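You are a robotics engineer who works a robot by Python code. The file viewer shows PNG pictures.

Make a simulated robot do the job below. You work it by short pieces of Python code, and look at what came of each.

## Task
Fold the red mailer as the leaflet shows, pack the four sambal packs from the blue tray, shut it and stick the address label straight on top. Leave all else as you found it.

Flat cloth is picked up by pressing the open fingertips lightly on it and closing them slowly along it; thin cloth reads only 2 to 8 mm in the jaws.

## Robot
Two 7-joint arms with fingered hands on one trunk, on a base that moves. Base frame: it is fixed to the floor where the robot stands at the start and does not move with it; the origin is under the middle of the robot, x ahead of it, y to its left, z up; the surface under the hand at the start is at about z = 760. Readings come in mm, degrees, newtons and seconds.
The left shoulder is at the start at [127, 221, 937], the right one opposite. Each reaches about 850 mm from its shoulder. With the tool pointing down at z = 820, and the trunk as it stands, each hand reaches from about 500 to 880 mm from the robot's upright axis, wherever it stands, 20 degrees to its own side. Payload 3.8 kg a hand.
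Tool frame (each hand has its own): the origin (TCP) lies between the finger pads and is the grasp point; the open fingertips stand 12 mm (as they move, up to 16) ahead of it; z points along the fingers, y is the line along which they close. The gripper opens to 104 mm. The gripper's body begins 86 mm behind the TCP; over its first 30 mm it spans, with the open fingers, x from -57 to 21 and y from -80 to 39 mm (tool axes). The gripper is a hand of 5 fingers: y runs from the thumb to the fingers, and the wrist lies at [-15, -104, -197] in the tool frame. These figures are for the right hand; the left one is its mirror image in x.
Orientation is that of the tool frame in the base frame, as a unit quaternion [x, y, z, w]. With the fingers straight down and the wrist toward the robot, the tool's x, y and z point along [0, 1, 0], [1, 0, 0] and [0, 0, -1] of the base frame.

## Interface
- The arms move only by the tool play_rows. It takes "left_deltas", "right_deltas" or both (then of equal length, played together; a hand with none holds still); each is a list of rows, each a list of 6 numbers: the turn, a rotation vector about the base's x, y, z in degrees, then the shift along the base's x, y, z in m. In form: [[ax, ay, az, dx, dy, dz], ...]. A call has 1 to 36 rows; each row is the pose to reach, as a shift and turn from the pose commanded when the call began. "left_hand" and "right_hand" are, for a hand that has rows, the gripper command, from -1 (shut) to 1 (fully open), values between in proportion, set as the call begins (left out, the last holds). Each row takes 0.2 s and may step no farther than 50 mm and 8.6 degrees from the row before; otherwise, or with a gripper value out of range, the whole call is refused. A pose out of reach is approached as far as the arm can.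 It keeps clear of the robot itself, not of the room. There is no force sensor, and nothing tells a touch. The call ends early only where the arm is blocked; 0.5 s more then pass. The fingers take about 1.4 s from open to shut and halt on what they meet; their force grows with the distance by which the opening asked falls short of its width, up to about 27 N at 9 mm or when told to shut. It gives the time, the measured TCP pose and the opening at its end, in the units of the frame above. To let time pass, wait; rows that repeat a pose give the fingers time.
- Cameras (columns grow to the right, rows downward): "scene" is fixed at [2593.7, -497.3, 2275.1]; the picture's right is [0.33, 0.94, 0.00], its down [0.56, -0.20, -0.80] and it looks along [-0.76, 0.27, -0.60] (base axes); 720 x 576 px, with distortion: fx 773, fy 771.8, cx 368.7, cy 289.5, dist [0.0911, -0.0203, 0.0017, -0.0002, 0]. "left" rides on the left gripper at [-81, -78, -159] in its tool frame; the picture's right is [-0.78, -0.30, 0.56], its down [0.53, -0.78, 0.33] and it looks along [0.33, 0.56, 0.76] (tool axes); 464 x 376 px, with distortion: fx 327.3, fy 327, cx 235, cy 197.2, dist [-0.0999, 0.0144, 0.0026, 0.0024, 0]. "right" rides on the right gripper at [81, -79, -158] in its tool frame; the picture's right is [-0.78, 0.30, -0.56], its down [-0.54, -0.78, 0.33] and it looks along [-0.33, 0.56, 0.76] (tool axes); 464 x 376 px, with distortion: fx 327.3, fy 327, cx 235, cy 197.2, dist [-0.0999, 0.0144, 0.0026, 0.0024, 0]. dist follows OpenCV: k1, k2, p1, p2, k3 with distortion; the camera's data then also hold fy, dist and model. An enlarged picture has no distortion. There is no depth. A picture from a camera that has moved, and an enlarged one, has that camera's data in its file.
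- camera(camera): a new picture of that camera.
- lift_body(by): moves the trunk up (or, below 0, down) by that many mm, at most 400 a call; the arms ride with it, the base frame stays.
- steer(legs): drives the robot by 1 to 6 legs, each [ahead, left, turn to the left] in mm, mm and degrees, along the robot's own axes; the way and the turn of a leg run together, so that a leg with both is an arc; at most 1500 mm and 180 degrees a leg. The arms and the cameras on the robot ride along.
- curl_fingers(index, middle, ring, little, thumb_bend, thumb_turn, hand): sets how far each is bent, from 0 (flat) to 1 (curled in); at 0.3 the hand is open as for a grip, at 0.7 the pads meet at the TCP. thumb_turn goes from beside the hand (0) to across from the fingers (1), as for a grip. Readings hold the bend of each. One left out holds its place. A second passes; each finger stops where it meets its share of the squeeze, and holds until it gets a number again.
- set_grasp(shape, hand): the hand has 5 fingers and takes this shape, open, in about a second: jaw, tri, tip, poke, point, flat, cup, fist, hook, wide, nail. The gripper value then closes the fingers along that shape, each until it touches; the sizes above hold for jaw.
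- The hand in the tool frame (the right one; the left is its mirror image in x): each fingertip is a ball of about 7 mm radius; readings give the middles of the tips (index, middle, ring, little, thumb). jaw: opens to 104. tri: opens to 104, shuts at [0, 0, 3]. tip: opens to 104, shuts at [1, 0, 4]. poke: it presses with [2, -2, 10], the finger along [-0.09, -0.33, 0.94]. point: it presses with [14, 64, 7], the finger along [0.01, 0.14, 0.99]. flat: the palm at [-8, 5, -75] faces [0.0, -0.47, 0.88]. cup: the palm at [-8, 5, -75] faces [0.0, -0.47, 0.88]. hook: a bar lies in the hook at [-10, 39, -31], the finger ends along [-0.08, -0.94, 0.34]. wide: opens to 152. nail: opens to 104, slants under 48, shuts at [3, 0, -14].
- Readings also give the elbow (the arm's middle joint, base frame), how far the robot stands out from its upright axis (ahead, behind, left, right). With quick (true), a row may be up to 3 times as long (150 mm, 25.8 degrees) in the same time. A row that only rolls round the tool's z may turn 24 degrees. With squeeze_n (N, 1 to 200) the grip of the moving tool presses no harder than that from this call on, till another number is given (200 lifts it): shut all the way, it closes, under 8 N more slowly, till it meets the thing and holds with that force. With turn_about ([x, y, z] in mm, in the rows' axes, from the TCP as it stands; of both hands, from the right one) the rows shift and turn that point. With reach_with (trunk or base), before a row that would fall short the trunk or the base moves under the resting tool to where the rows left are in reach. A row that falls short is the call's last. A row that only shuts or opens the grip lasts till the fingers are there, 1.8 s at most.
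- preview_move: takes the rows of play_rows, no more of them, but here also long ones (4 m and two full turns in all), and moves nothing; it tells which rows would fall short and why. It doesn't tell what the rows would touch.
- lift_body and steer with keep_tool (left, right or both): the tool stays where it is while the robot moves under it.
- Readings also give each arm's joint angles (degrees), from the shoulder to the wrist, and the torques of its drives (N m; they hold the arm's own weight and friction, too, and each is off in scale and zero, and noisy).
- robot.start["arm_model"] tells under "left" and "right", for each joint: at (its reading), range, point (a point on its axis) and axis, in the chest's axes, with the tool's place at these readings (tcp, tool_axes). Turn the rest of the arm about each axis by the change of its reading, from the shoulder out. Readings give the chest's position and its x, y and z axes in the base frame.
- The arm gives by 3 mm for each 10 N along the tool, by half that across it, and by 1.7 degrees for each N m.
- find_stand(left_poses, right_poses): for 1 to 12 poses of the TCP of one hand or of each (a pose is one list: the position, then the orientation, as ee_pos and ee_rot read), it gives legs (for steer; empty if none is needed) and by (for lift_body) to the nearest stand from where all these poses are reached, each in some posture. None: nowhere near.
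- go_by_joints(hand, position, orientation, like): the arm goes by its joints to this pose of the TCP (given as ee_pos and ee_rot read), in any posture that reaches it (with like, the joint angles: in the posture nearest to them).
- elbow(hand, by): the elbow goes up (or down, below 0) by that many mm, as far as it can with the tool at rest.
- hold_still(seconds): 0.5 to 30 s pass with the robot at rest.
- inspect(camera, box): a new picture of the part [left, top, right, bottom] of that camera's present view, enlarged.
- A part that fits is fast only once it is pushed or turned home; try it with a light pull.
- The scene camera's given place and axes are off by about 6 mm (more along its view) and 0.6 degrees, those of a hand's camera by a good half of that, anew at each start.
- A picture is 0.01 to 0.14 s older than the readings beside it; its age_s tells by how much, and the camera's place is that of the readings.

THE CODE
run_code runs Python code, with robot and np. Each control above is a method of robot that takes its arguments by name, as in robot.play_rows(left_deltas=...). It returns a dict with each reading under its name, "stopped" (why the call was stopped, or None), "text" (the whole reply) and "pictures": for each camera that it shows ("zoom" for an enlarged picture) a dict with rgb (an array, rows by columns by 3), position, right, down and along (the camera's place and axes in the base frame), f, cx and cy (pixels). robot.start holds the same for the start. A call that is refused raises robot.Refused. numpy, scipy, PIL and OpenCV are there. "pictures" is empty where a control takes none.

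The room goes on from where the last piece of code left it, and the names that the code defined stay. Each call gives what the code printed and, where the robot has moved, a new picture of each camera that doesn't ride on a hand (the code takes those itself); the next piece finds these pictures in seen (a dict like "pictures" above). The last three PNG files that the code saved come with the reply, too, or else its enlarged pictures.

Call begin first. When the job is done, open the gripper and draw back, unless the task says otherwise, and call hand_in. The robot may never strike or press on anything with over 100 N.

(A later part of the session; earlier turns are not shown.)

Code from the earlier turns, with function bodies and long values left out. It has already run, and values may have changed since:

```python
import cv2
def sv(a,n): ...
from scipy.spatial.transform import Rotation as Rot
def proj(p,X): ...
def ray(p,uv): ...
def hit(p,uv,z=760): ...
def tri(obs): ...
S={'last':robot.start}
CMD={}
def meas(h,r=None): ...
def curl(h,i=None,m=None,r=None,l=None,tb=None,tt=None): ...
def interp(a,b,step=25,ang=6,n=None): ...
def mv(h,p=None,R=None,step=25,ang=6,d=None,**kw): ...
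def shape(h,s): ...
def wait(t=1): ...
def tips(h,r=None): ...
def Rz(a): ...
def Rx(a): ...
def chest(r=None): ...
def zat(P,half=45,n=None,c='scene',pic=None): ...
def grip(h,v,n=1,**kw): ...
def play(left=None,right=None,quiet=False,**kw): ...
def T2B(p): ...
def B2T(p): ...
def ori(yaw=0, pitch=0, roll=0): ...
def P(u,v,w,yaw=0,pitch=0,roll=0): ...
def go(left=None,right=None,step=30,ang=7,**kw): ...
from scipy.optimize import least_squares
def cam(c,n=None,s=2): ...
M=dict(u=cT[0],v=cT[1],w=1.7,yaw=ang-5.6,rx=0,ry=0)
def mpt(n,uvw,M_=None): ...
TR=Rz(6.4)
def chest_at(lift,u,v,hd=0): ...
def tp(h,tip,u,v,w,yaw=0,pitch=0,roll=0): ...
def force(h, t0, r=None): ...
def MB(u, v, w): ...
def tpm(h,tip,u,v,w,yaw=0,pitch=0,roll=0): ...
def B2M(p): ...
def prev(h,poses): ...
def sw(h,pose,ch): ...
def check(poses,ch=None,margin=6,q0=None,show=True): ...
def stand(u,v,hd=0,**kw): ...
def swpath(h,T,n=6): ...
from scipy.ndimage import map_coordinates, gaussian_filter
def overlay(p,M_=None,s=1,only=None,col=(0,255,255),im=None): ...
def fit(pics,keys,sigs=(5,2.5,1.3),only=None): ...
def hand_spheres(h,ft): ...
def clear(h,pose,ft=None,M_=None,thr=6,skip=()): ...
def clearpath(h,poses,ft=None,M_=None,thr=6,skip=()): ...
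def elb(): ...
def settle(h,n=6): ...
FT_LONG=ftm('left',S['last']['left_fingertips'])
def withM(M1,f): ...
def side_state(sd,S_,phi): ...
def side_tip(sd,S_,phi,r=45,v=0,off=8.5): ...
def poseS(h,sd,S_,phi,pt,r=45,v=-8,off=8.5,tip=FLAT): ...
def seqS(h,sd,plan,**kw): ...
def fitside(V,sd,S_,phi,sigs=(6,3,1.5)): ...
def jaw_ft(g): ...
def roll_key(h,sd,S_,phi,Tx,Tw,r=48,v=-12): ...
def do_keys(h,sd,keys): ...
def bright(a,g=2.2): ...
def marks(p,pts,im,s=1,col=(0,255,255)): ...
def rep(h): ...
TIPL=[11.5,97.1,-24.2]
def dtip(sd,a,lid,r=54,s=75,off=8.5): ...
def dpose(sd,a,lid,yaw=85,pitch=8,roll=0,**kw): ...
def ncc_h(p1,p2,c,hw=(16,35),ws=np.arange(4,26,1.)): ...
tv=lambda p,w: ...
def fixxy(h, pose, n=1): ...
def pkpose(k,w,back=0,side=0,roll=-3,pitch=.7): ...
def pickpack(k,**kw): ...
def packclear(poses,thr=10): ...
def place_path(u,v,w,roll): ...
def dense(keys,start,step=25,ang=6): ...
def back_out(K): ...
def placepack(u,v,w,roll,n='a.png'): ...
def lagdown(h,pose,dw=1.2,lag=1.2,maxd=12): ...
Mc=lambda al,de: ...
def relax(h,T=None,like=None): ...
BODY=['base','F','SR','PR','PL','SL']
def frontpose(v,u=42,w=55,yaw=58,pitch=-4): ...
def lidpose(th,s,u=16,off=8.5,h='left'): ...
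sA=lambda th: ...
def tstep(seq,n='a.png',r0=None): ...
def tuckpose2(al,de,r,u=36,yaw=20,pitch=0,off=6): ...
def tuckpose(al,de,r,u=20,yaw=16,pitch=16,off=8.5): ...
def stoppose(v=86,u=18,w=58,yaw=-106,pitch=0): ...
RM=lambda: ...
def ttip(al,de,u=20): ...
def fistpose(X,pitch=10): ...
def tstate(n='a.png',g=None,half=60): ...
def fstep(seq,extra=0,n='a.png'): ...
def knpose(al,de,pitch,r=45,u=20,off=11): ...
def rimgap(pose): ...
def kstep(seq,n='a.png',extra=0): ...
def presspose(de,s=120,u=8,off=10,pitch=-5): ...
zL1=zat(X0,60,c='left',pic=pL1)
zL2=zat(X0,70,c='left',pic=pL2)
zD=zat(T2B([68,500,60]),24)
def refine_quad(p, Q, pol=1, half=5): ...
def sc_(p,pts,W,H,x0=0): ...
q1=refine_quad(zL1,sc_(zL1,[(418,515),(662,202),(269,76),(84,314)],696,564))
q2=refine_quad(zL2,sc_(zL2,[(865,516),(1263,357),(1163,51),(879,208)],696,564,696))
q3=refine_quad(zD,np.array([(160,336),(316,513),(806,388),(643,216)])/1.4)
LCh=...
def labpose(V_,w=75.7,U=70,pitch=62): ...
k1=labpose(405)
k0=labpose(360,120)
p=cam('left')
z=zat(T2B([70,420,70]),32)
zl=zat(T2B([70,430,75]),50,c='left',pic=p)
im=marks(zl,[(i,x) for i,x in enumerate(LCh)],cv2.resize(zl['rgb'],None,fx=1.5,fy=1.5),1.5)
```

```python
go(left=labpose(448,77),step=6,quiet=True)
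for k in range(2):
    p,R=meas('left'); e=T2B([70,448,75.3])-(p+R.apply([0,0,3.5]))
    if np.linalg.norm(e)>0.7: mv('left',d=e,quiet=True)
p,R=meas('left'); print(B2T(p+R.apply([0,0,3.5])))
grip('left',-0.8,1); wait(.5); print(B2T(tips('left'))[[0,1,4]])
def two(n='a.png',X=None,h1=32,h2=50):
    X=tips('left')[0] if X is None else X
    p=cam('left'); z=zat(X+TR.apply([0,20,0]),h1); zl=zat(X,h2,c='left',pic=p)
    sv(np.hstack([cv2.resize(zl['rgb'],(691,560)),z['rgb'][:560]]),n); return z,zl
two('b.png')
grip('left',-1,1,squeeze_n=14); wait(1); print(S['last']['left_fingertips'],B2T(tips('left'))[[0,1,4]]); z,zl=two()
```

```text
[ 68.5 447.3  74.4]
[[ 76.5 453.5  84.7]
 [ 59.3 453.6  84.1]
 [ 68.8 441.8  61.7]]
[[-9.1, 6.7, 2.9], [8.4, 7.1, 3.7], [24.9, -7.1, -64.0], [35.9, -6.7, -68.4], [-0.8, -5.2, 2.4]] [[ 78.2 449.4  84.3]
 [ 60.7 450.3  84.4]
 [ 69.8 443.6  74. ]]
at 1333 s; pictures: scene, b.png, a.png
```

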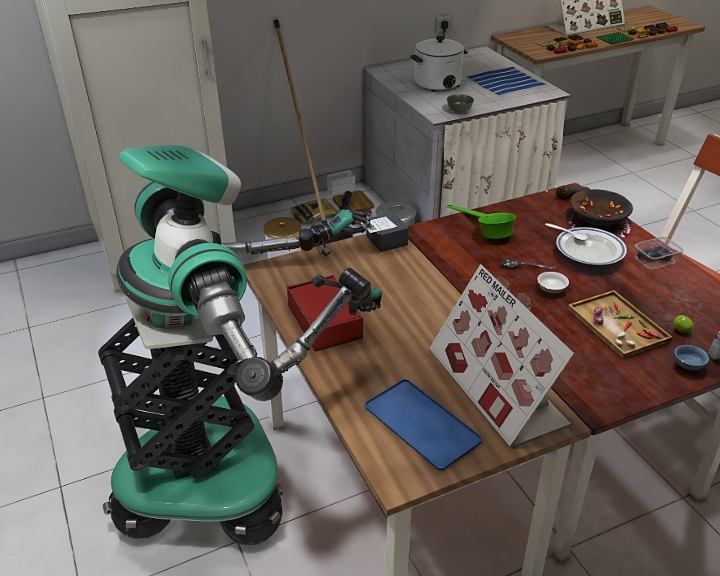

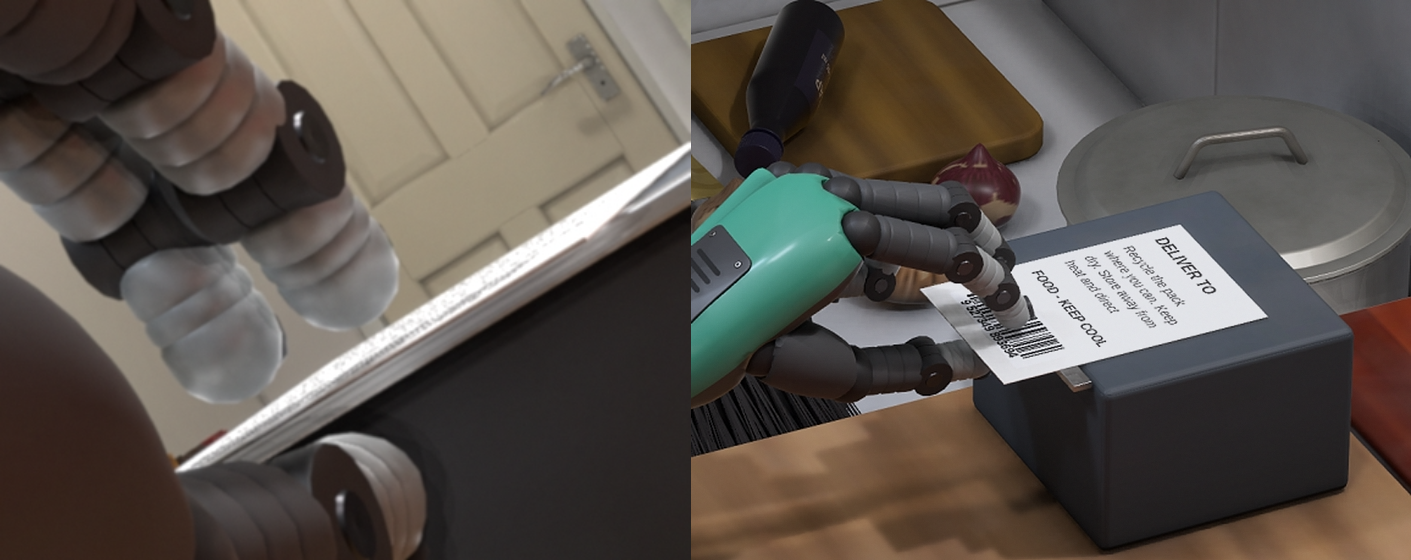

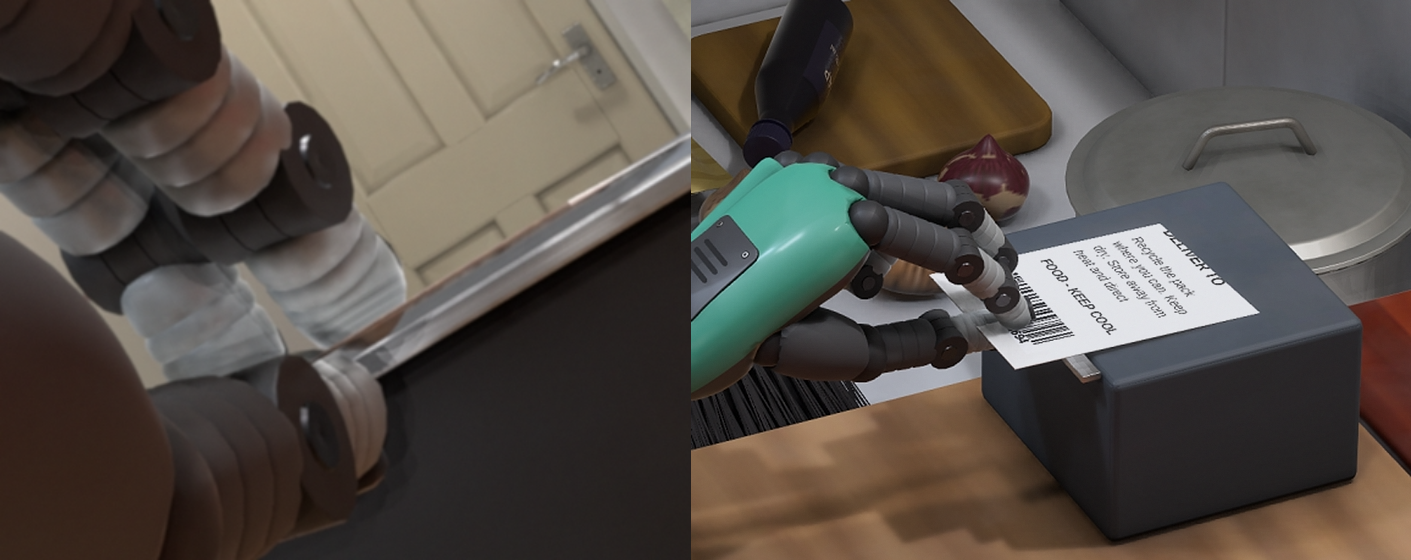

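```python
mv('left',d=TR.apply([0,-4,12]),step=4,quiet=True); print(S['last']['left_fingertips']); two('b.png')
mv('left',d=TR.apply([0,-16,50]),step=6,quiet=True); wait(.5); print(S['last']['left_fingertips']); z,zl=two(h1=36,h2=110)
```

```text
[[-9.1, 6.7, 2.9], [8.7, 6.1, 3.6], [24.5, -5.6, -65.3], [37.0, -5.0, -69.4], [-0.8, -5.2, 2.4]]
[[-9.1, 6.7, 2.9], [10.1, 5.3, 3.5], [24.7, -3.7, -65.2], [37.0, -5.0, -69.4], [0.0, -4.7, 2.5]]
at 1337 s; pictures: scene, b.png, a.png
```

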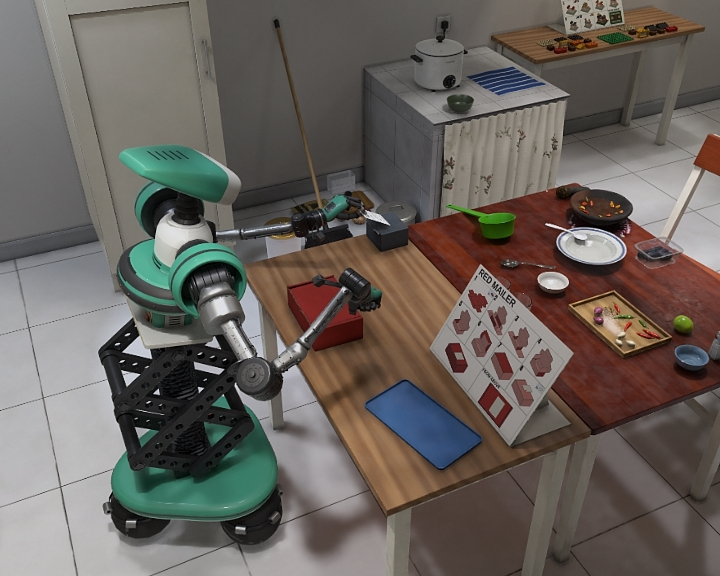

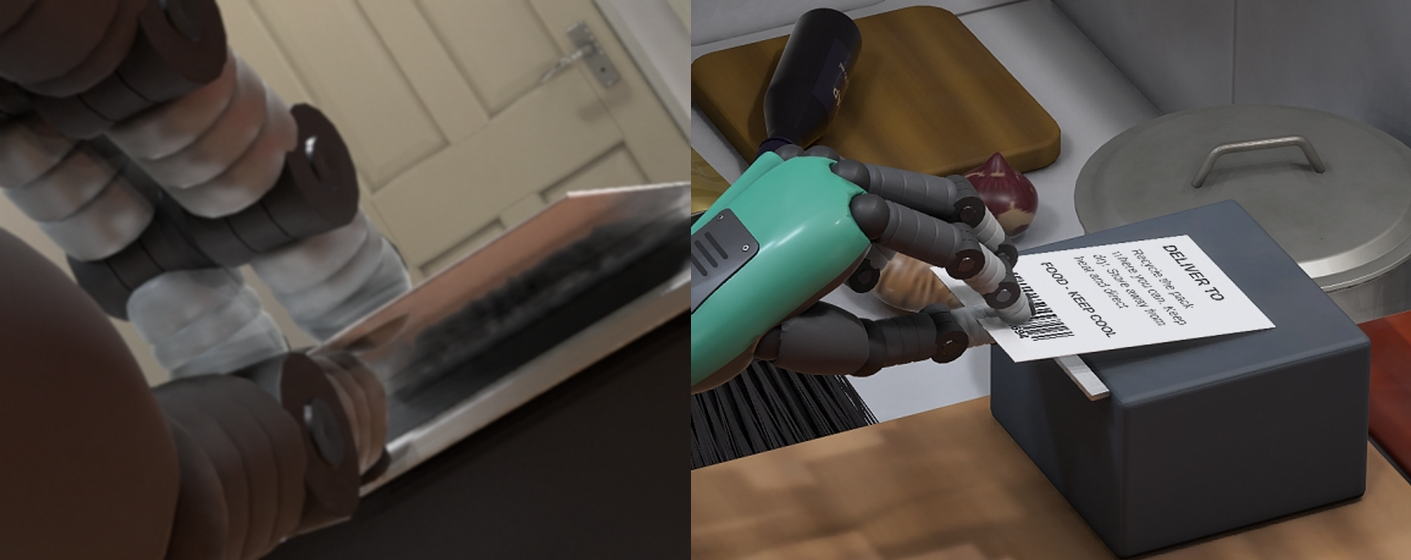

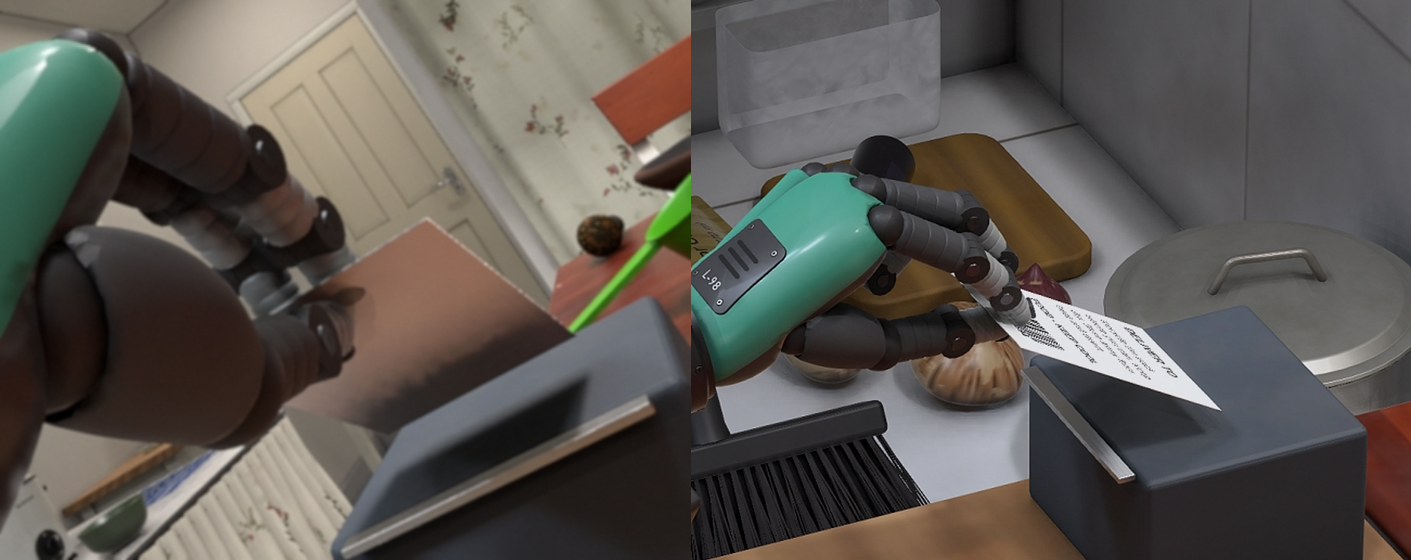

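```python
go(left=labpose(415,175,72,68),step=8,quiet=True); go(left=labpose(380,200,90,82),step=10,ang=3); wait(.5); elb(); print(S['last']['left_fingertips'])
go(right=P(330,370,230,110,10),step=30); pR=cam('right'); zR=zat(T2B([90,430,190]),60,c='right',pic=pR)
z,zl=two(h1=36,h2=110); sv(np.hstack([pR['rgb'][:370],zR['rgb'][:370]]),'b.png')
```

```text
left [445.4 184.  959.4] err [-0.7 -0.5 -1.1] [ 0.  -0.  -0.1] q [ 24.  28. -22. 102. -98. -29. 120.]
elbows [ -46.8 -135.2   77.6] [ 785.9 -184.1  214.4]
[[-7.8, 4.7, 3.2], [10.1, 5.3, 3.5], [24.7, -3.7, -65.2], [37.0, -5.0, -69.4], [1.1, -5.0, 2.2]]
STOP None | ['right hand out of reach, approached as far as the arm can: row 13 (row 13: the arm is stretched; short by 4.0 mm and 1.0 degrees)']
right err [ 29.  -13.9  -2.1] [-0.1 -0.9 -5. ]
Traceback (most recent call last):
  File "code185", line 2, in <module>
    go(right=P(330,370,230,110,10),step=30); pR=cam('right'); zR=zat(T2B([90,430,190]),60,c='right',pic=pR)
    ~~^^^^^^^^^^^^^^^^^^^^^^^^^^^^^^^^^^^^^
  File "code15", line 12, in go
    return play(**{k:interp(CMD[k],T[k],n=n) for k in T},**kw)
  File "code12", line 15, in play
    raise RuntimeError('move ended short')
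RuntimeError: move ended short
at 1344 s; pictures: scene
```

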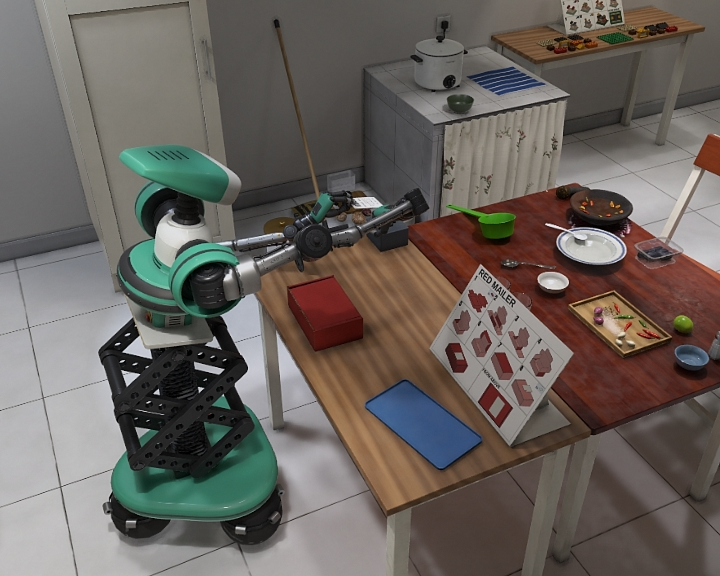

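```python
go(right=P(380,300,230,95,10),step=30); pR=cam('right'); zR=zat(T2B([90,430,190]),50,c='right',pic=pR)
z,zl=two(h1=36,h2=110); sv(np.hstack([pR['rgb'][:370],zR['rgb'][:370]]),'b.png'); print(S['last']['left_fingertips'])
```

```text
right [742.6 140.  990.9] err [-0.2 -0.8  0.9] [-0.1 -0.4  0.1] q [ 83.  24. -38.  69.  96. -97. -54.]
[[-7.8, 4.7, 3.2], [10.1, 5.3, 3.5], [24.7, -3.7, -65.2], [37.0, -5.0, -69.4], [1.1, -5.0, 2.2]]
at 1346 s; pictures: scene, a.png, b.png
```

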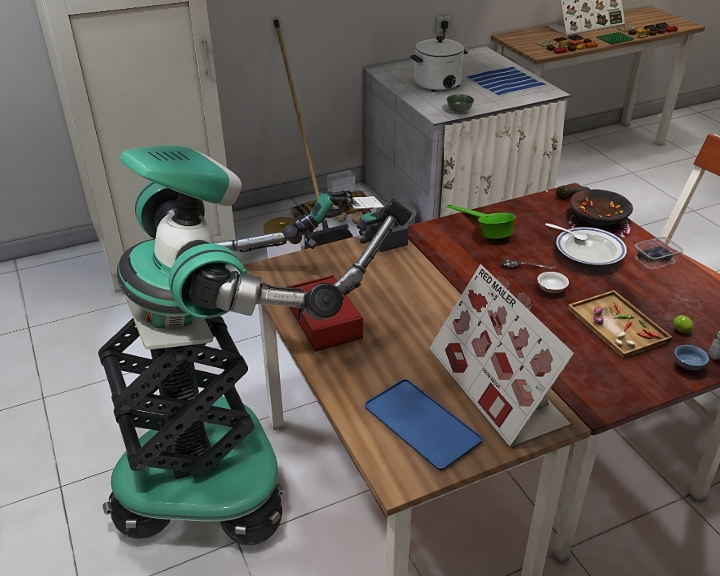

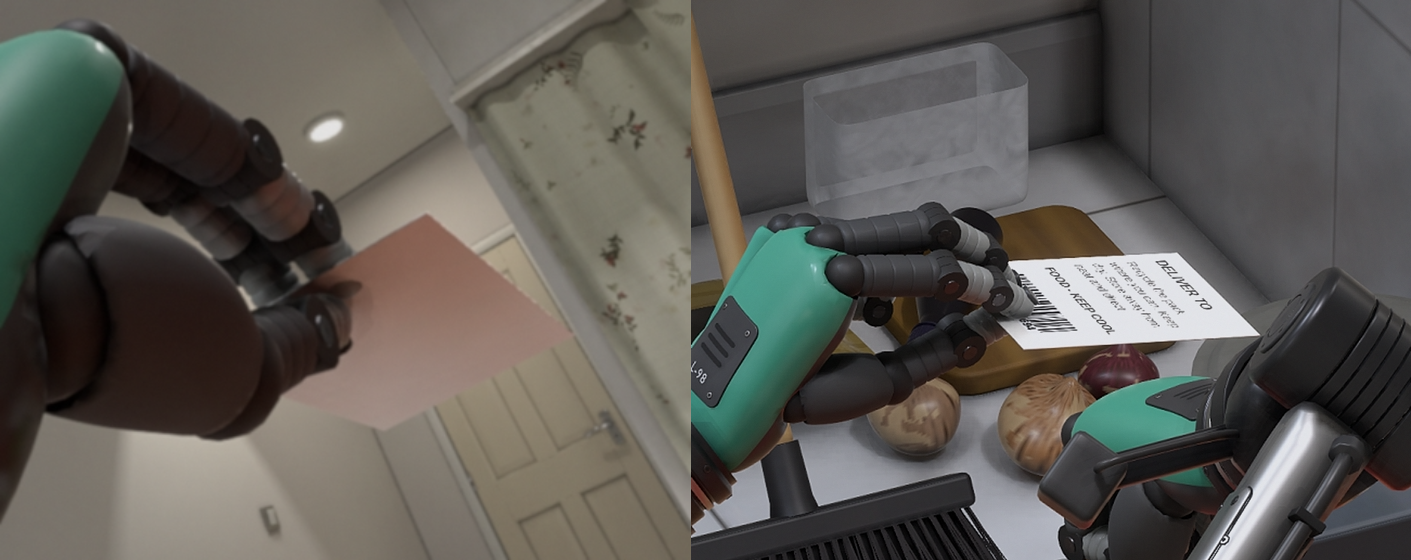

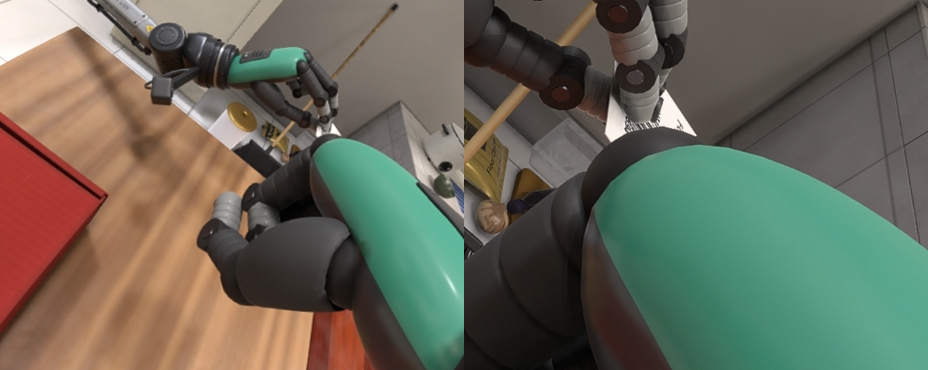

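```python
LQ=np.array([[-38,-57,0],[38,-57,0],[38,57,0],[-38,57,0]],float)   # near-left, near-right, far-right, far-left
def fitlabel(obs,x0):
    def res(x):
        X=Rot.from_rotvec(x[3:]).apply(LQ)+x[:3]; out=[]
        for p,idx,uv in obs:
            d=(X[idx]-p['position'])@p['along']; out.append(((proj(p,X[idx])-uv)*(d/p['f'])[:,None]).ravel())
        return np.concatenate(out)
    r=least_squares(res,x0,x_scale=[1,1,1,.01,.01,.01]); print('rms',np.sqrt(np.mean(r.fun**2)).round(2)); return r.x[:3],Rot.from_rotvec(r.x[3:])
ol=(zl,[1,2,3],sc_(zl,[(427,213),(573,336),(375,430)],691,560)); os_=(z,[1,2,3],np.array([(1024,349),(1259,336),(1179,252)],float)-[691,0])
x0=np.r_[T2B([90,425,190]),(TR*Rx(-12)).as_rotvec()]
pH,RH=meas('left')
for obs in ([ol],[os_],[ol,os_]):
    c,Rl=fitlabel(obs,x0); LT=(RH.inv().apply(c-pH),RH.inv()*Rl)
    print('table euler',(TR.inv()*Rl).as_euler('ZXY',degrees=True),'corners in tool',RH.inv().apply(Rl.apply(LQ)+c-pH).round(1).tolist(),'tips in label',Rl.inv().apply(tips('left')[[0,1,4]]-c).round(1).tolist())
```

```text
rms 0.0
table euler [  2.9 -10.7   2.2] corners in tool [[36.6, -1.1, -20.6], [-39.3, -3.2, -17.0], [-33.6, -9.6, 96.7], [42.3, -7.5, 93.0]] tips in label [[7.3, -35.8, 8.2], [-10.6, -34.6, 8.4], [-1.4, -35.8, -1.7]]
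rms 0.0
table euler [  1.4 -11.6   1.5] corners in tool [[66.0, -15.4, 8.7], [-10.0, -17.0, 10.4], [-7.4, -25.0, 124.0], [68.6, -23.4, 122.4]] tips in label [[35.2, -65.6, 21.1], [17.3, -64.9, 21.3], [26.5, -65.7, 11.1]]
rms 1.88
table euler [  2.7 -12.1   1.8] corners in tool [[38.6, 2.8, -8.7], [-37.3, 1.1, -5.5], [-32.2, -8.0, 108.0], [43.7, -6.3, 104.8]] tips in label [[8.9, -47.3, 3.8], [-9.0, -46.3, 4.0], [0.1, -47.2, -6.2]]
at 1346 s; pictures: none, as the robot has not moved
```

```python
M['tuck']=90
def labtarget(gam,gap=0,u=20,vf=58,dyaw=0):
    Rl=TR*Rz(M['yaw']+dyaw)*Rx(-gam); wl=B2T(mpt('lid',[u,154+76.5-vf,-1]))[2]
    far=T2B(MB(u,vf,wl+gap)); c=far-Rl.apply([0,57,0]); Rh=Rl*LT[1].inv(); return (c-Rh.apply(LT[0]),Rh)
for g in (12,15,18,21,24):
    T=labtarget(g); print(g,B2M(T[0]).round(0),'wrist',B2T(T[0]+T[1].apply([15,-104,-197])).round(0),clear('left',T,None,M,thr=15))
def pinpose(w,u=20,v=50,yaw=88,pitch=-10): return tpm('right',TIPL,u,v,w,yaw,pitch)
for stv in [(500,-400,0),(520,-380,0),(560,-390,6)]:
    ch=chest_at(120,*stv); print(stv)
    check({'left':[labtarget(20,60),labtarget(20),(labtarget(20)[0]+RM().apply([0,-45,-10]),labtarget(20)[1])]},ch,q0=S['last']['left_joint angles'])
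    check({'right':[pinpose(90)]},ch,q0=S['last']['right_joint angles'])
```

```text
12 [ 21. -47. 101.] wrist [ 398. -114.   22.] {'thumb/F': -7.9, 'thumb/lid': -1.1, 'thumb/tuck': -1.1}
15 [ 21. -45. 106.] wrist [ 398. -117.   39.] {'thumb/F': -1.0, 'thumb/lid': 5.2, 'thumb/tuck': 5.2}
18 [ 21. -44. 111.] wrist [ 398. -119.   55.] {'thumb/F': 6.0, 'thumb/lid': 11.9, 'thumb/tuck': 11.9}
21 [ 21. -42. 117.] wrist [ 398. -119.   72.] {'thumb/F': 13.0}
24 [ 21. -40. 122.] wrist [ 398. -119.   89.] {}
(500, -400, 0)
   left [ -2.  16. -31. 131. -93. -30.  89.] e 0.0 sw 313 elb [ 215. -380.   40.]
   left [  -2.   19.  -33.  122. -108.  -36.  107.] e 0.0 sw 354 elb [ 199. -381.   45.]
   left [  -9.   24.  -36.  126. -113.  -41.  110.] e 0.0 sw 336 elb [ 178. -411.   59.]
   right [ 79.  16. -54.  66.  76. -87. -46.] e 0.0 sw 552 elb [778. -62. 225.]
(520, -380, 0)
   left [ -7.  20. -28. 135. -94. -31.  92.] e 0.0 sw 293 elb [ 214. -382.   51.]
   left [  -7.   23.  -31.  126. -109.  -37.  110.] e 0.0 sw 336 elb [ 198. -381.   56.]
   left [ -14.   28.  -34.  129. -114.  -43.  114.] e 0.0 sw 320 elb [ 177. -409.   74.]
   right [ 78.  16. -55.  72.  75. -86. -41.] e 0.1 sw 538 elb [799. -45. 218.]
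(560, -390, 6)
   left [ -2.  22. -27. 132. -89. -25.  94.] e 0.0 sw 307 elb [ 243. -400.   49.]
   left [  -3.   23.  -29.  123. -109.  -30.  116.] e 0.0 sw 348 elb [ 236. -406.   52.]
   left [ -10.   29.  -31.  128. -114.  -36.  120.] e 0.0 sw 329 elb [ 214. -438.   71.]
   right [ 77.  19. -54.  73.  74. -85. -37.] e 0.1 sw 535 elb [816. -29. 218.]
at 1346 s; pictures: none, as the robot has not moved
```

```python
go(left=labpose(335,245,100,76),right=P(480,230,220,80,0),step=15,squeeze_n=10); print(S['last']['left_fingertips'])
stand(300,-400,0); stand(505,-400,0); elb(); print(S['last']['left_fingertips'])
shape('right','point'); curl('right',i=0); play(right=[CMD['right']],squeeze_n=200,quiet=True); settle('right')
for h in ('left','right'): print(h,B2T(meas(h)[0]),np.round(S['last'][h+'_joint angles']))
T=labtarget(19,50); print(swpath('left',T),clearpath('left',interp(CMD['left'],T,15),thr=15))
```

```text
left [ 460.3  141.2 1005.6] err [-0.8  0.2 -0.2] [ 0.6  0.2 -0.1] q [ 19.  28. -16. 120. -61. -27.  81.]
right [850.   80.7 981.1] err [-0.  -1.6  1.1] [ 0.3 -0.5  0.1] q [ 71.  46. -32.  98.  95. -97. -36.]
[[-8.1, 5.1, 2.3], [9.2, 6.6, 4.0], [24.7, -3.7, -65.2], [37.0, -5.0, -69.4], [0.8, -6.1, 3.1]]
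base None [741.7, -565.8, 96.4] [636.0, 392.0, 427.0, 499.0]
stand [ 300.1 -402. ] 0.0
base None [946.4, -541.8, 96.3] [633.0, 392.0, 427.0, 498.0]
stand [ 506.2 -401. ] -0.10000000000000853
elbows [ 148.6 -272.7   72.2] [ 920.9 -135.7  239.6]
[[-9.1, 4.2, 2.5], [8.5, 5.6, 2.9], [24.7, -3.7, -65.2], [37.0, -5.0, -69.4], [0.9, -6.6, 2.8]]
right [0.0, 1.0, 0.98, 0.99, 0.99, 0.87] [[11.8, 96.5, -26.0], [-10.0, -7.7, -56.7], [-25.3, -10.0, -59.5], [-36.6, -9.6, -64.9], [18.0, 31.0, -26.8]]
left [309.4 219.  244.5] [ 19.  29. -16. 120. -60. -27.  80.]
right [686.6 110.9 219.4] [ 71.  46. -32.  98.  95. -97. -36.]
[361, 349, 339, 331, 326, 324, 325] {}
at 1357 s; pictures: scene
```

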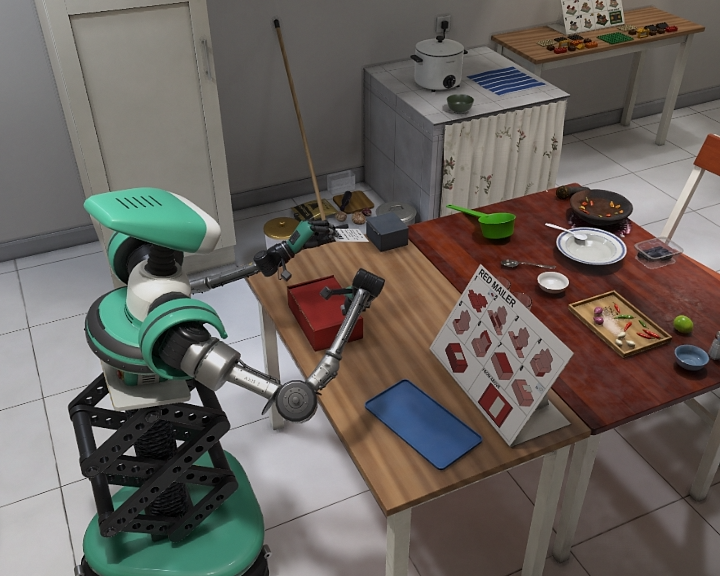

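```python
T=labtarget(19,90); prev('left',dense([T,labtarget(19,35)],CMD['left'],30,7))
go(left=T,step=20); go(left=labtarget(19,35),right=pinpose(125,u=150,v=95,yaw=92,pitch=-6),step=15); elb()
def labpred():
    pH,RH=meas('left'); return pH+RH.apply(LT[0]),RH*LT[1]
def labviews(n='a.png',n2='b.png'):
    c,Rl=labpred(); X=Rl.apply(LQ)+c
    z=zat(T2B(MB(15,0,95)),42); pR=cam('right'); pl=cam('left')
    ims=[marks(p,list(enumerate(X)),overlay(p,s=s,only=BODY+['lid']),s) for p,s in ((z,1.0),(pR,1.53))]
    sv(np.hstack([i[:570] for i in ims]),n); sv(marks(pl,list(enumerate(X)),overlay(pl,s=2,only=['lid','F']),2),n2); return z,pR,pl
z,pR,pl=labviews()
```

```text
every row is in reach
left [813.7 -57.3 964.3] err [ 2.  -0.8  1.2] [-0.1 -0.1  0.1] q [  1.  20. -33. 134. -85. -35.  83.]
left [811.2 -56.8 908.9] err [-0.5 -0.3  0.8] [-0.2 -0.   0.1] q [  0.  24. -35. 126. -98. -39. 100.]
right [1026.1  114.5  870.4] err [-0.3  0.1 -0.7] [ 0.1  0.2 -0.2] q [ 83.  21. -45.  49.  81. -94. -69.]
elbows [ 182.6 -360.1   53.2] [809.6 -58.9 256.9]
at 1362 s; pictures: scene, a.png, b.png
```

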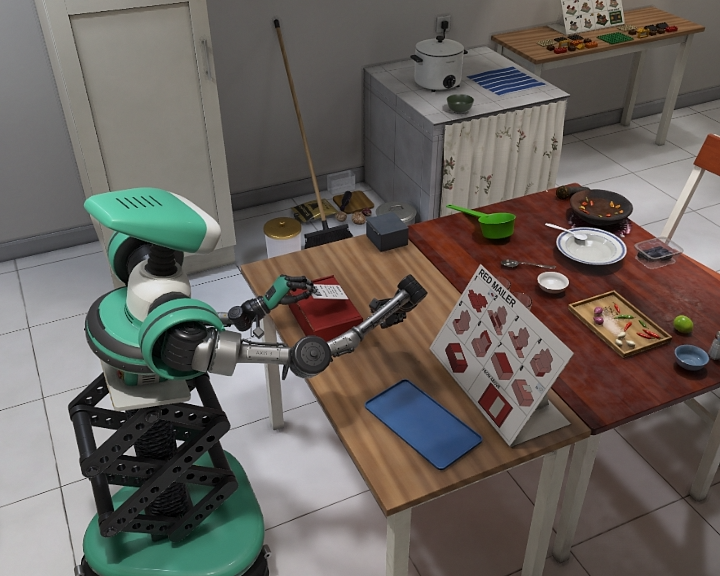

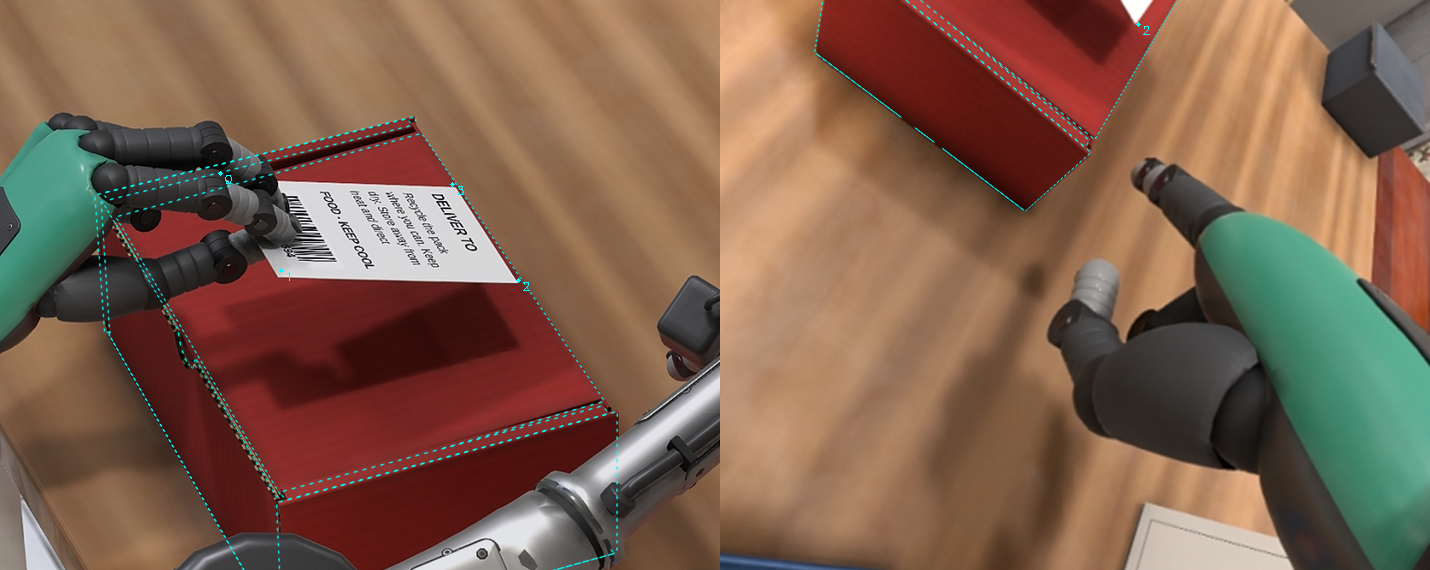

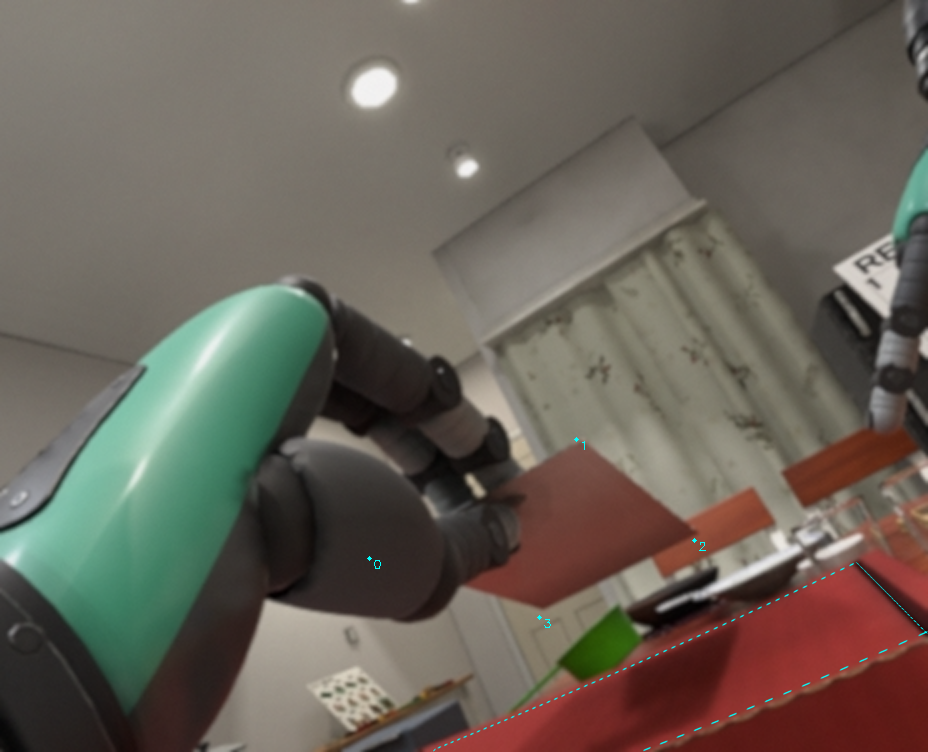

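```python
def viewpose(h,X,px,dist,R):
    p=cam(h); pH,RH=meas(h); o=RH.inv().apply(p['position']-pH); d=RH.inv().apply(ray(p,np.array([px],float))[0]); d/=np.linalg.norm(d)
    return (X-R.apply(o+d*dist),R)
c,Rl=labpred(); VP=viewpose('right',c,(140,150),255,ori(M['yaw']+80,-5)); print(B2M(VP[0]),B2M(VP[0]+VP[1].apply(TIPL)),sw('right',VP,chest()))
print(np.linalg.norm(hand_spheres('right',FT_LONG)[0][:,:3]@VP[1].as_matrix().T+VP[0]-c,axis=1).min())
go(right=VP,step=20); z,pR,pl=labviews(); sv(cv2.resize(pR['rgb'],None,fx=2.5,fy=2.5,interpolation=cv2.INTER_CUBIC),'b.png')
```

```text
[ 92.1  63.  198.1] [ -7.3  68.8 213.8] 551.0657384141007
106.43366634151673
right [874.   55.5 957.8] err [-0.1  0.4 -0.3] [ 0.3  0.  -0.3] q [ 86.  12. -48.  67.  76. -90. -33.]
at 1364 s; pictures: scene, a.png, b.png
```

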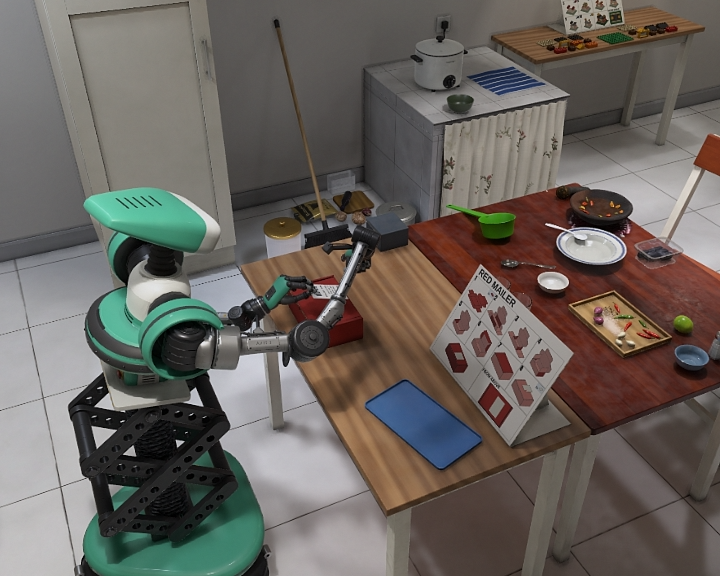

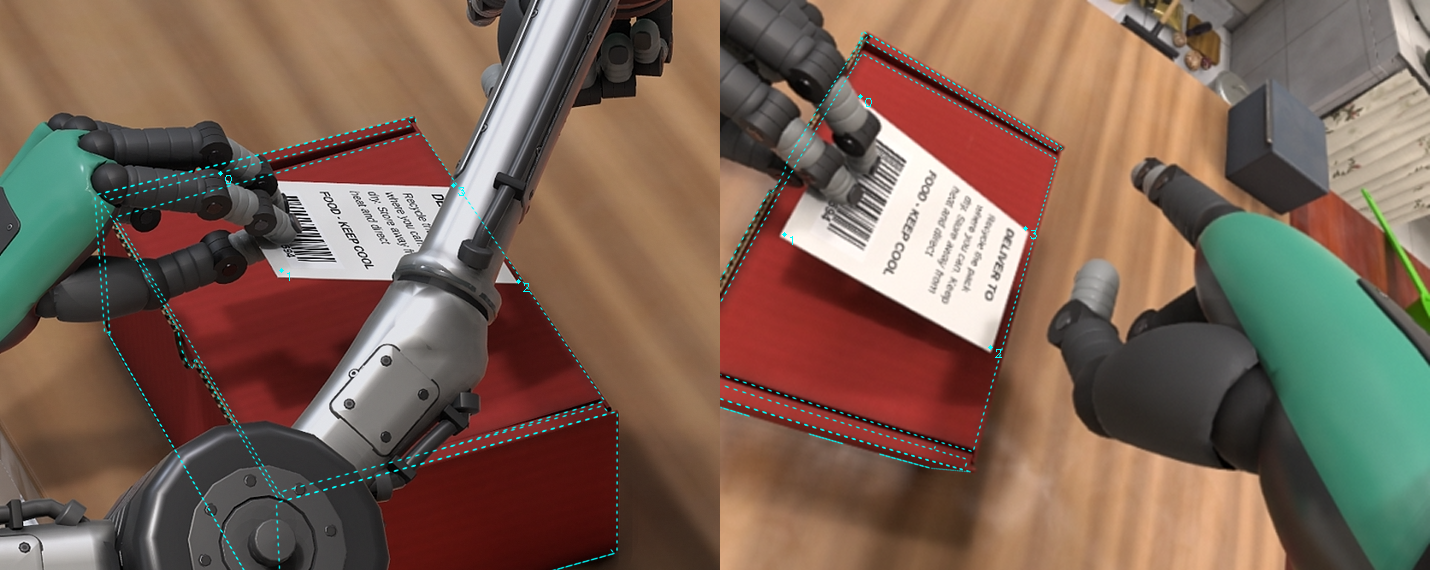

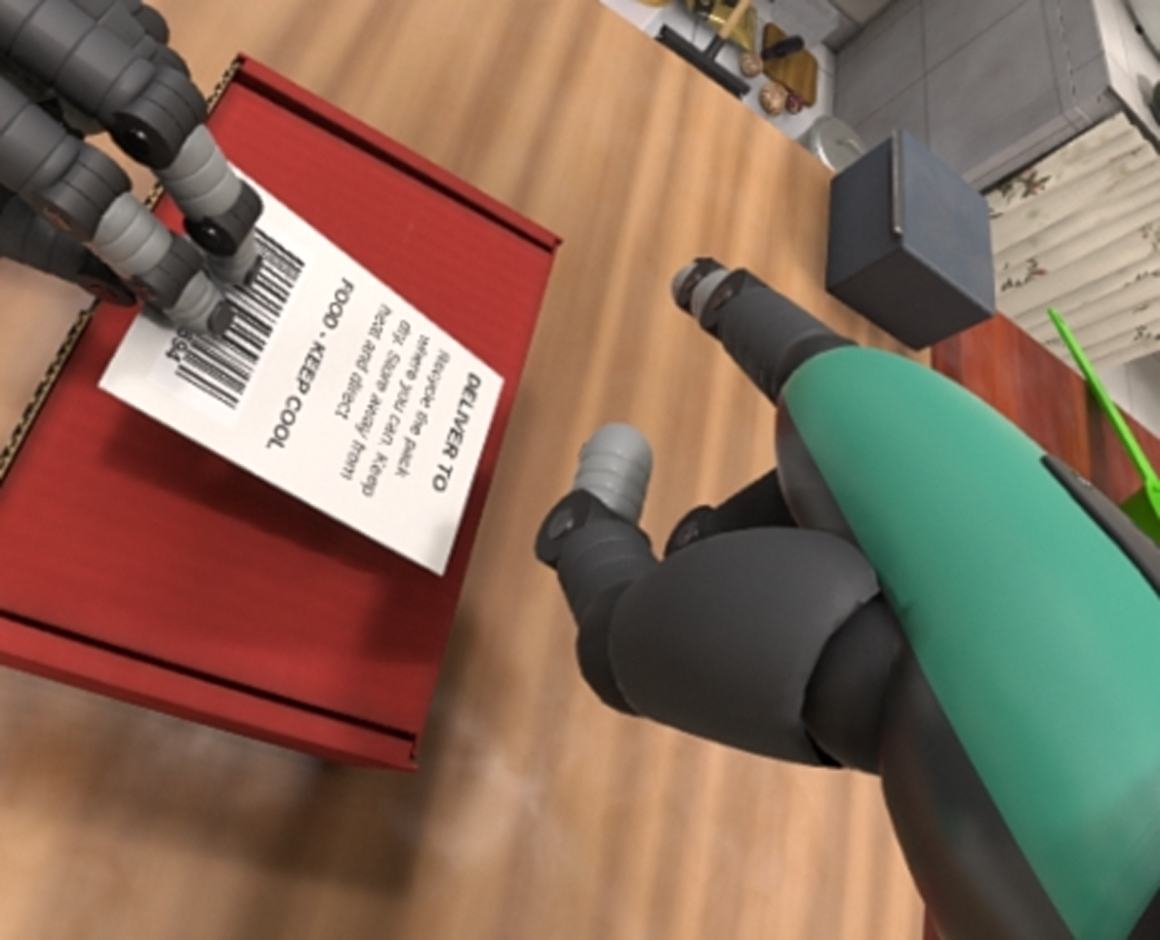

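```python
fit([pR,z],['u','v','yaw'],sigs=(2,1.2)); 
c,Rl=labpred(); X=Rl.apply(LQ)+c
qR=proj(pR,X); qR[1:]=(np.array([(99,386),(443,574),(503,380)])+.5)/2.5-.5; qR[0]=(np.array((222,153))+.5)/2.5-.5
qR2=refine_quad(pR,qR,half=2.5); print(qR.round(1).tolist(),qR2.round(1).tolist())
oR=(pR,[1,2,3],np.array([qR[1],qR2[2],qR2[3]])); oL=(pl,[1,2,3],(np.array([(581,442),(698,531),(540,608)])+.5)/2-.5); oS=(z,[1,2,3],np.array([(277,277),(519,282),(453,187)],float))
pH,RH=meas('left')
for obs in ([oR,oS],[oR,oL],[oR,oL,oS]):
    c,Rl=fitlabel(obs,np.r_[c,Rl.as_rotvec()]); print('euler in box',((TR*Rz(M['yaw'])).inv()*Rl).as_euler('ZXY',degrees=True),B2M(Rl.apply(LQ)+c).round(1).tolist())
LT=(RH.inv().apply(c-pH),RH.inv()*Rl)
T=labtarget(19,35); print('correction',RM().inv().apply(T[0]-CMD['left'][0]),RM().inv().apply(np.degrees((T[1]*CMD['left'][1].inv()).as_rotvec())),clear('left',labtarget(19),None,M,thr=15))
```

```text
{'u': 405.5, 'v': 140.5, 'yaw': -1.6}
[[88.5, 60.9], [39.3, 154.1], [176.9, 229.3], [200.9, 151.7]] [[89.7, 63.0], [38.1, 154.0], [176.5, 230.3], [201.1, 151.1]]
rms 0.67
euler in box [ -1.3 -17.2  -0.5] [[-16.8, -50.8, 149.6], [59.2, -52.3, 150.2], [61.6, 56.6, 116.5], [-14.4, 58.1, 115.9]]
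rms 0.47
euler in box [ -1.1 -17.1   0.3] [[-16.3, -50.3, 151.3], [59.6, -51.9, 150.9], [61.8, 57.0, 117.4], [-14.2, 58.7, 117.7]]
rms 0.69
euler in box [ -1.1 -17.1  -0.1] [[-16.2, -51.1, 150.7], [59.8, -52.5, 150.8], [61.9, 56.4, 117.3], [-14.1, 57.9, 117.2]]
correction [-2.5  1.7  1.3] [-2.1 -0.   1. ] {'thumb/F': 10.0}
at 1364 s; pictures: none, as the robot has not moved
```

```python
def goexact(h,T,step=6):
    go(**{h:T},step=step,quiet=True)
    for k in range(2):
        e=T[0]-meas(h)[0]
        if np.linalg.norm(e)>0.9: mv(h,d=e,quiet=True)
goexact('left',labtarget(18,6))
def measlabel(n='a.png',cams=True):
    global LT
    c,Rl=labpred(); X=Rl.apply(LQ)+c; pR=cam('right'); z=zat(T2B(MB(15,0,95)),42); pl=cam('left')
    zR=zat(c,95,c='right',pic=pR); zl=zat(X[2:].mean(0),60,c='left',pic=pl)
    q=refine_quad(zR,proj(zR,X),half=8)
    far=B2M(hit(zR,q[2:],X[2:,2].mean())); print('far corners by the right camera',far.round(1).tolist(),'skew',round(float(np.degrees(np.arctan2(far[0,1]-far[1,1],far[0,0]-far[1,0]))),1),'predicted',B2M(X[2:]).round(1).tolist())
    ims=[marks(p,list(enumerate(X)),overlay(p,s=s,only=BODY+['lid']),s) for p,s in ((zR,1.5),(zl,1.5))]
    sv(np.hstack([i[:555] for i in ims]),n); return zR,zl
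zR,zl=measlabel()
```

```text
far corners by the right camera [[58.5, 58.9, 84.6], [-18.0, 59.3, 84.6]] skew -0.3 predicted [[58.2, 59.6, 84.4], [-17.8, 59.8, 84.8]]
at 1366 s; pictures: scene, a.png
```

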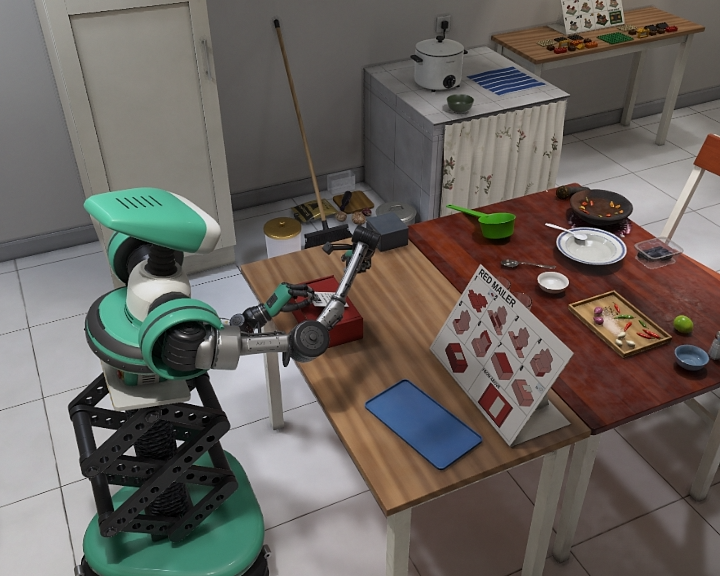

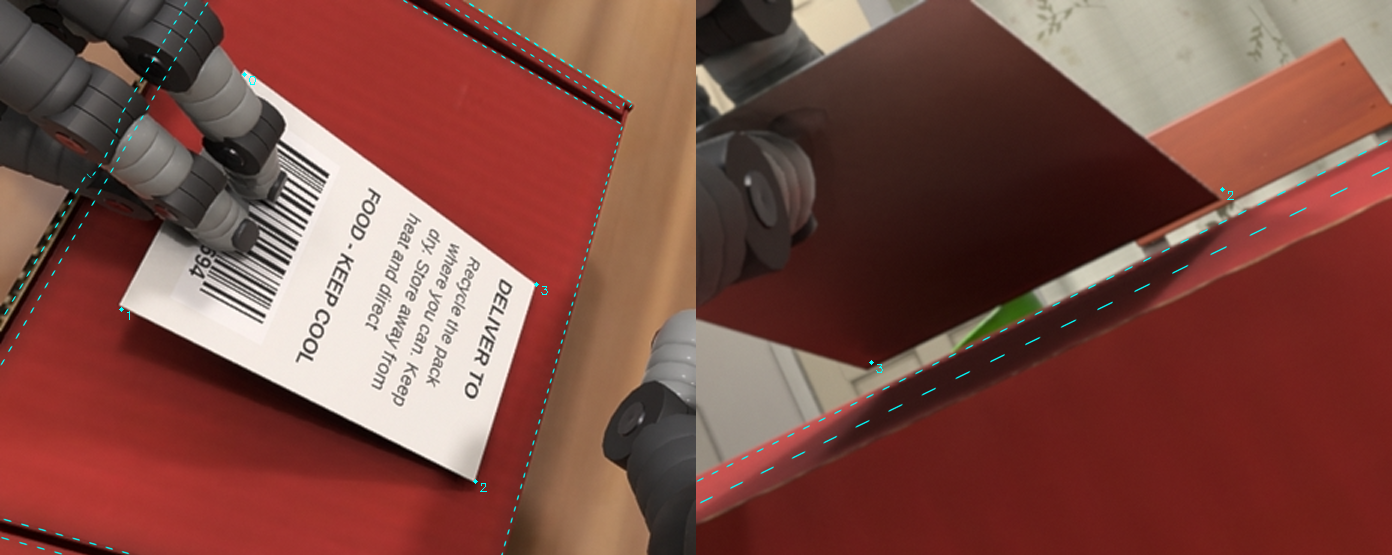

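```python
mv('left',d=RM().apply([0,-1,-4]),step=2,quiet=True)
pp=pinpose(110,v=50); print(clear('right',pinpose(89,v=50),None,M,thr=12),swpath('right',pp))
go(right=pp,step=20,quiet=True); goexact('right',pinpose(100,v=50)); t0R=np.array(S['last']['right_joint torques'])
for w_ in (95,92,90,88,86,84):
    mv('right',d=[0,0,w_-B2T(CMD['right'][0]+CMD['right'][1].apply(TIPL))[2]],quiet=True); print(w_,B2M(tips('right')[0]),S['last']['right_fingertips'][0],force('right',t0R))
def pinviews(n='a.png'):
    pR=cam('right'); z=zat(T2B(MB(15,0,90)),42); pl=cam('left'); zl=zat(T2B(MB(20,30,90)),75,c='left',pic=pl)
    sv(np.hstack([z['rgb'][:555],cv2.resize(zl['rgb'],None,fx=1.5,fy=1.5)[:555]]),n); sv(cv2.resize(pR['rgb'],None,fx=2,fy=2),'b.png'); return z,pR,zl
z,pR,zl=pinviews()
```

```text
{'index/lid': 3.8} [551, 551, 550, 550, 551, 552, 553]
95 [18.5 50.4 95.4] [11.6, 96.8, -25.3] [ 0.4 -0.1  0.7]
92 [19.2 51.3 91.9] [11.6, 96.8, -25.3] [ 0.4  0.1 -0. ]
90 [19.9 50.  91.5] [11.6, 96.8, -25.3] [-0.   0.   0.8]
88 [20.  52.4 89.3] [10.8, 97.2, -25.3] [0.3 0.4 1. ]
86 [17.8 50.3 89. ] [12.5, 98.4, -27.0] [0.8 0.9 1.8]
84 [12.8 50.5 89.6] [12.0, 101.4, -31.2] [-0.2  0.   1. ]
at 1374 s; pictures: scene, a.png, b.png
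```

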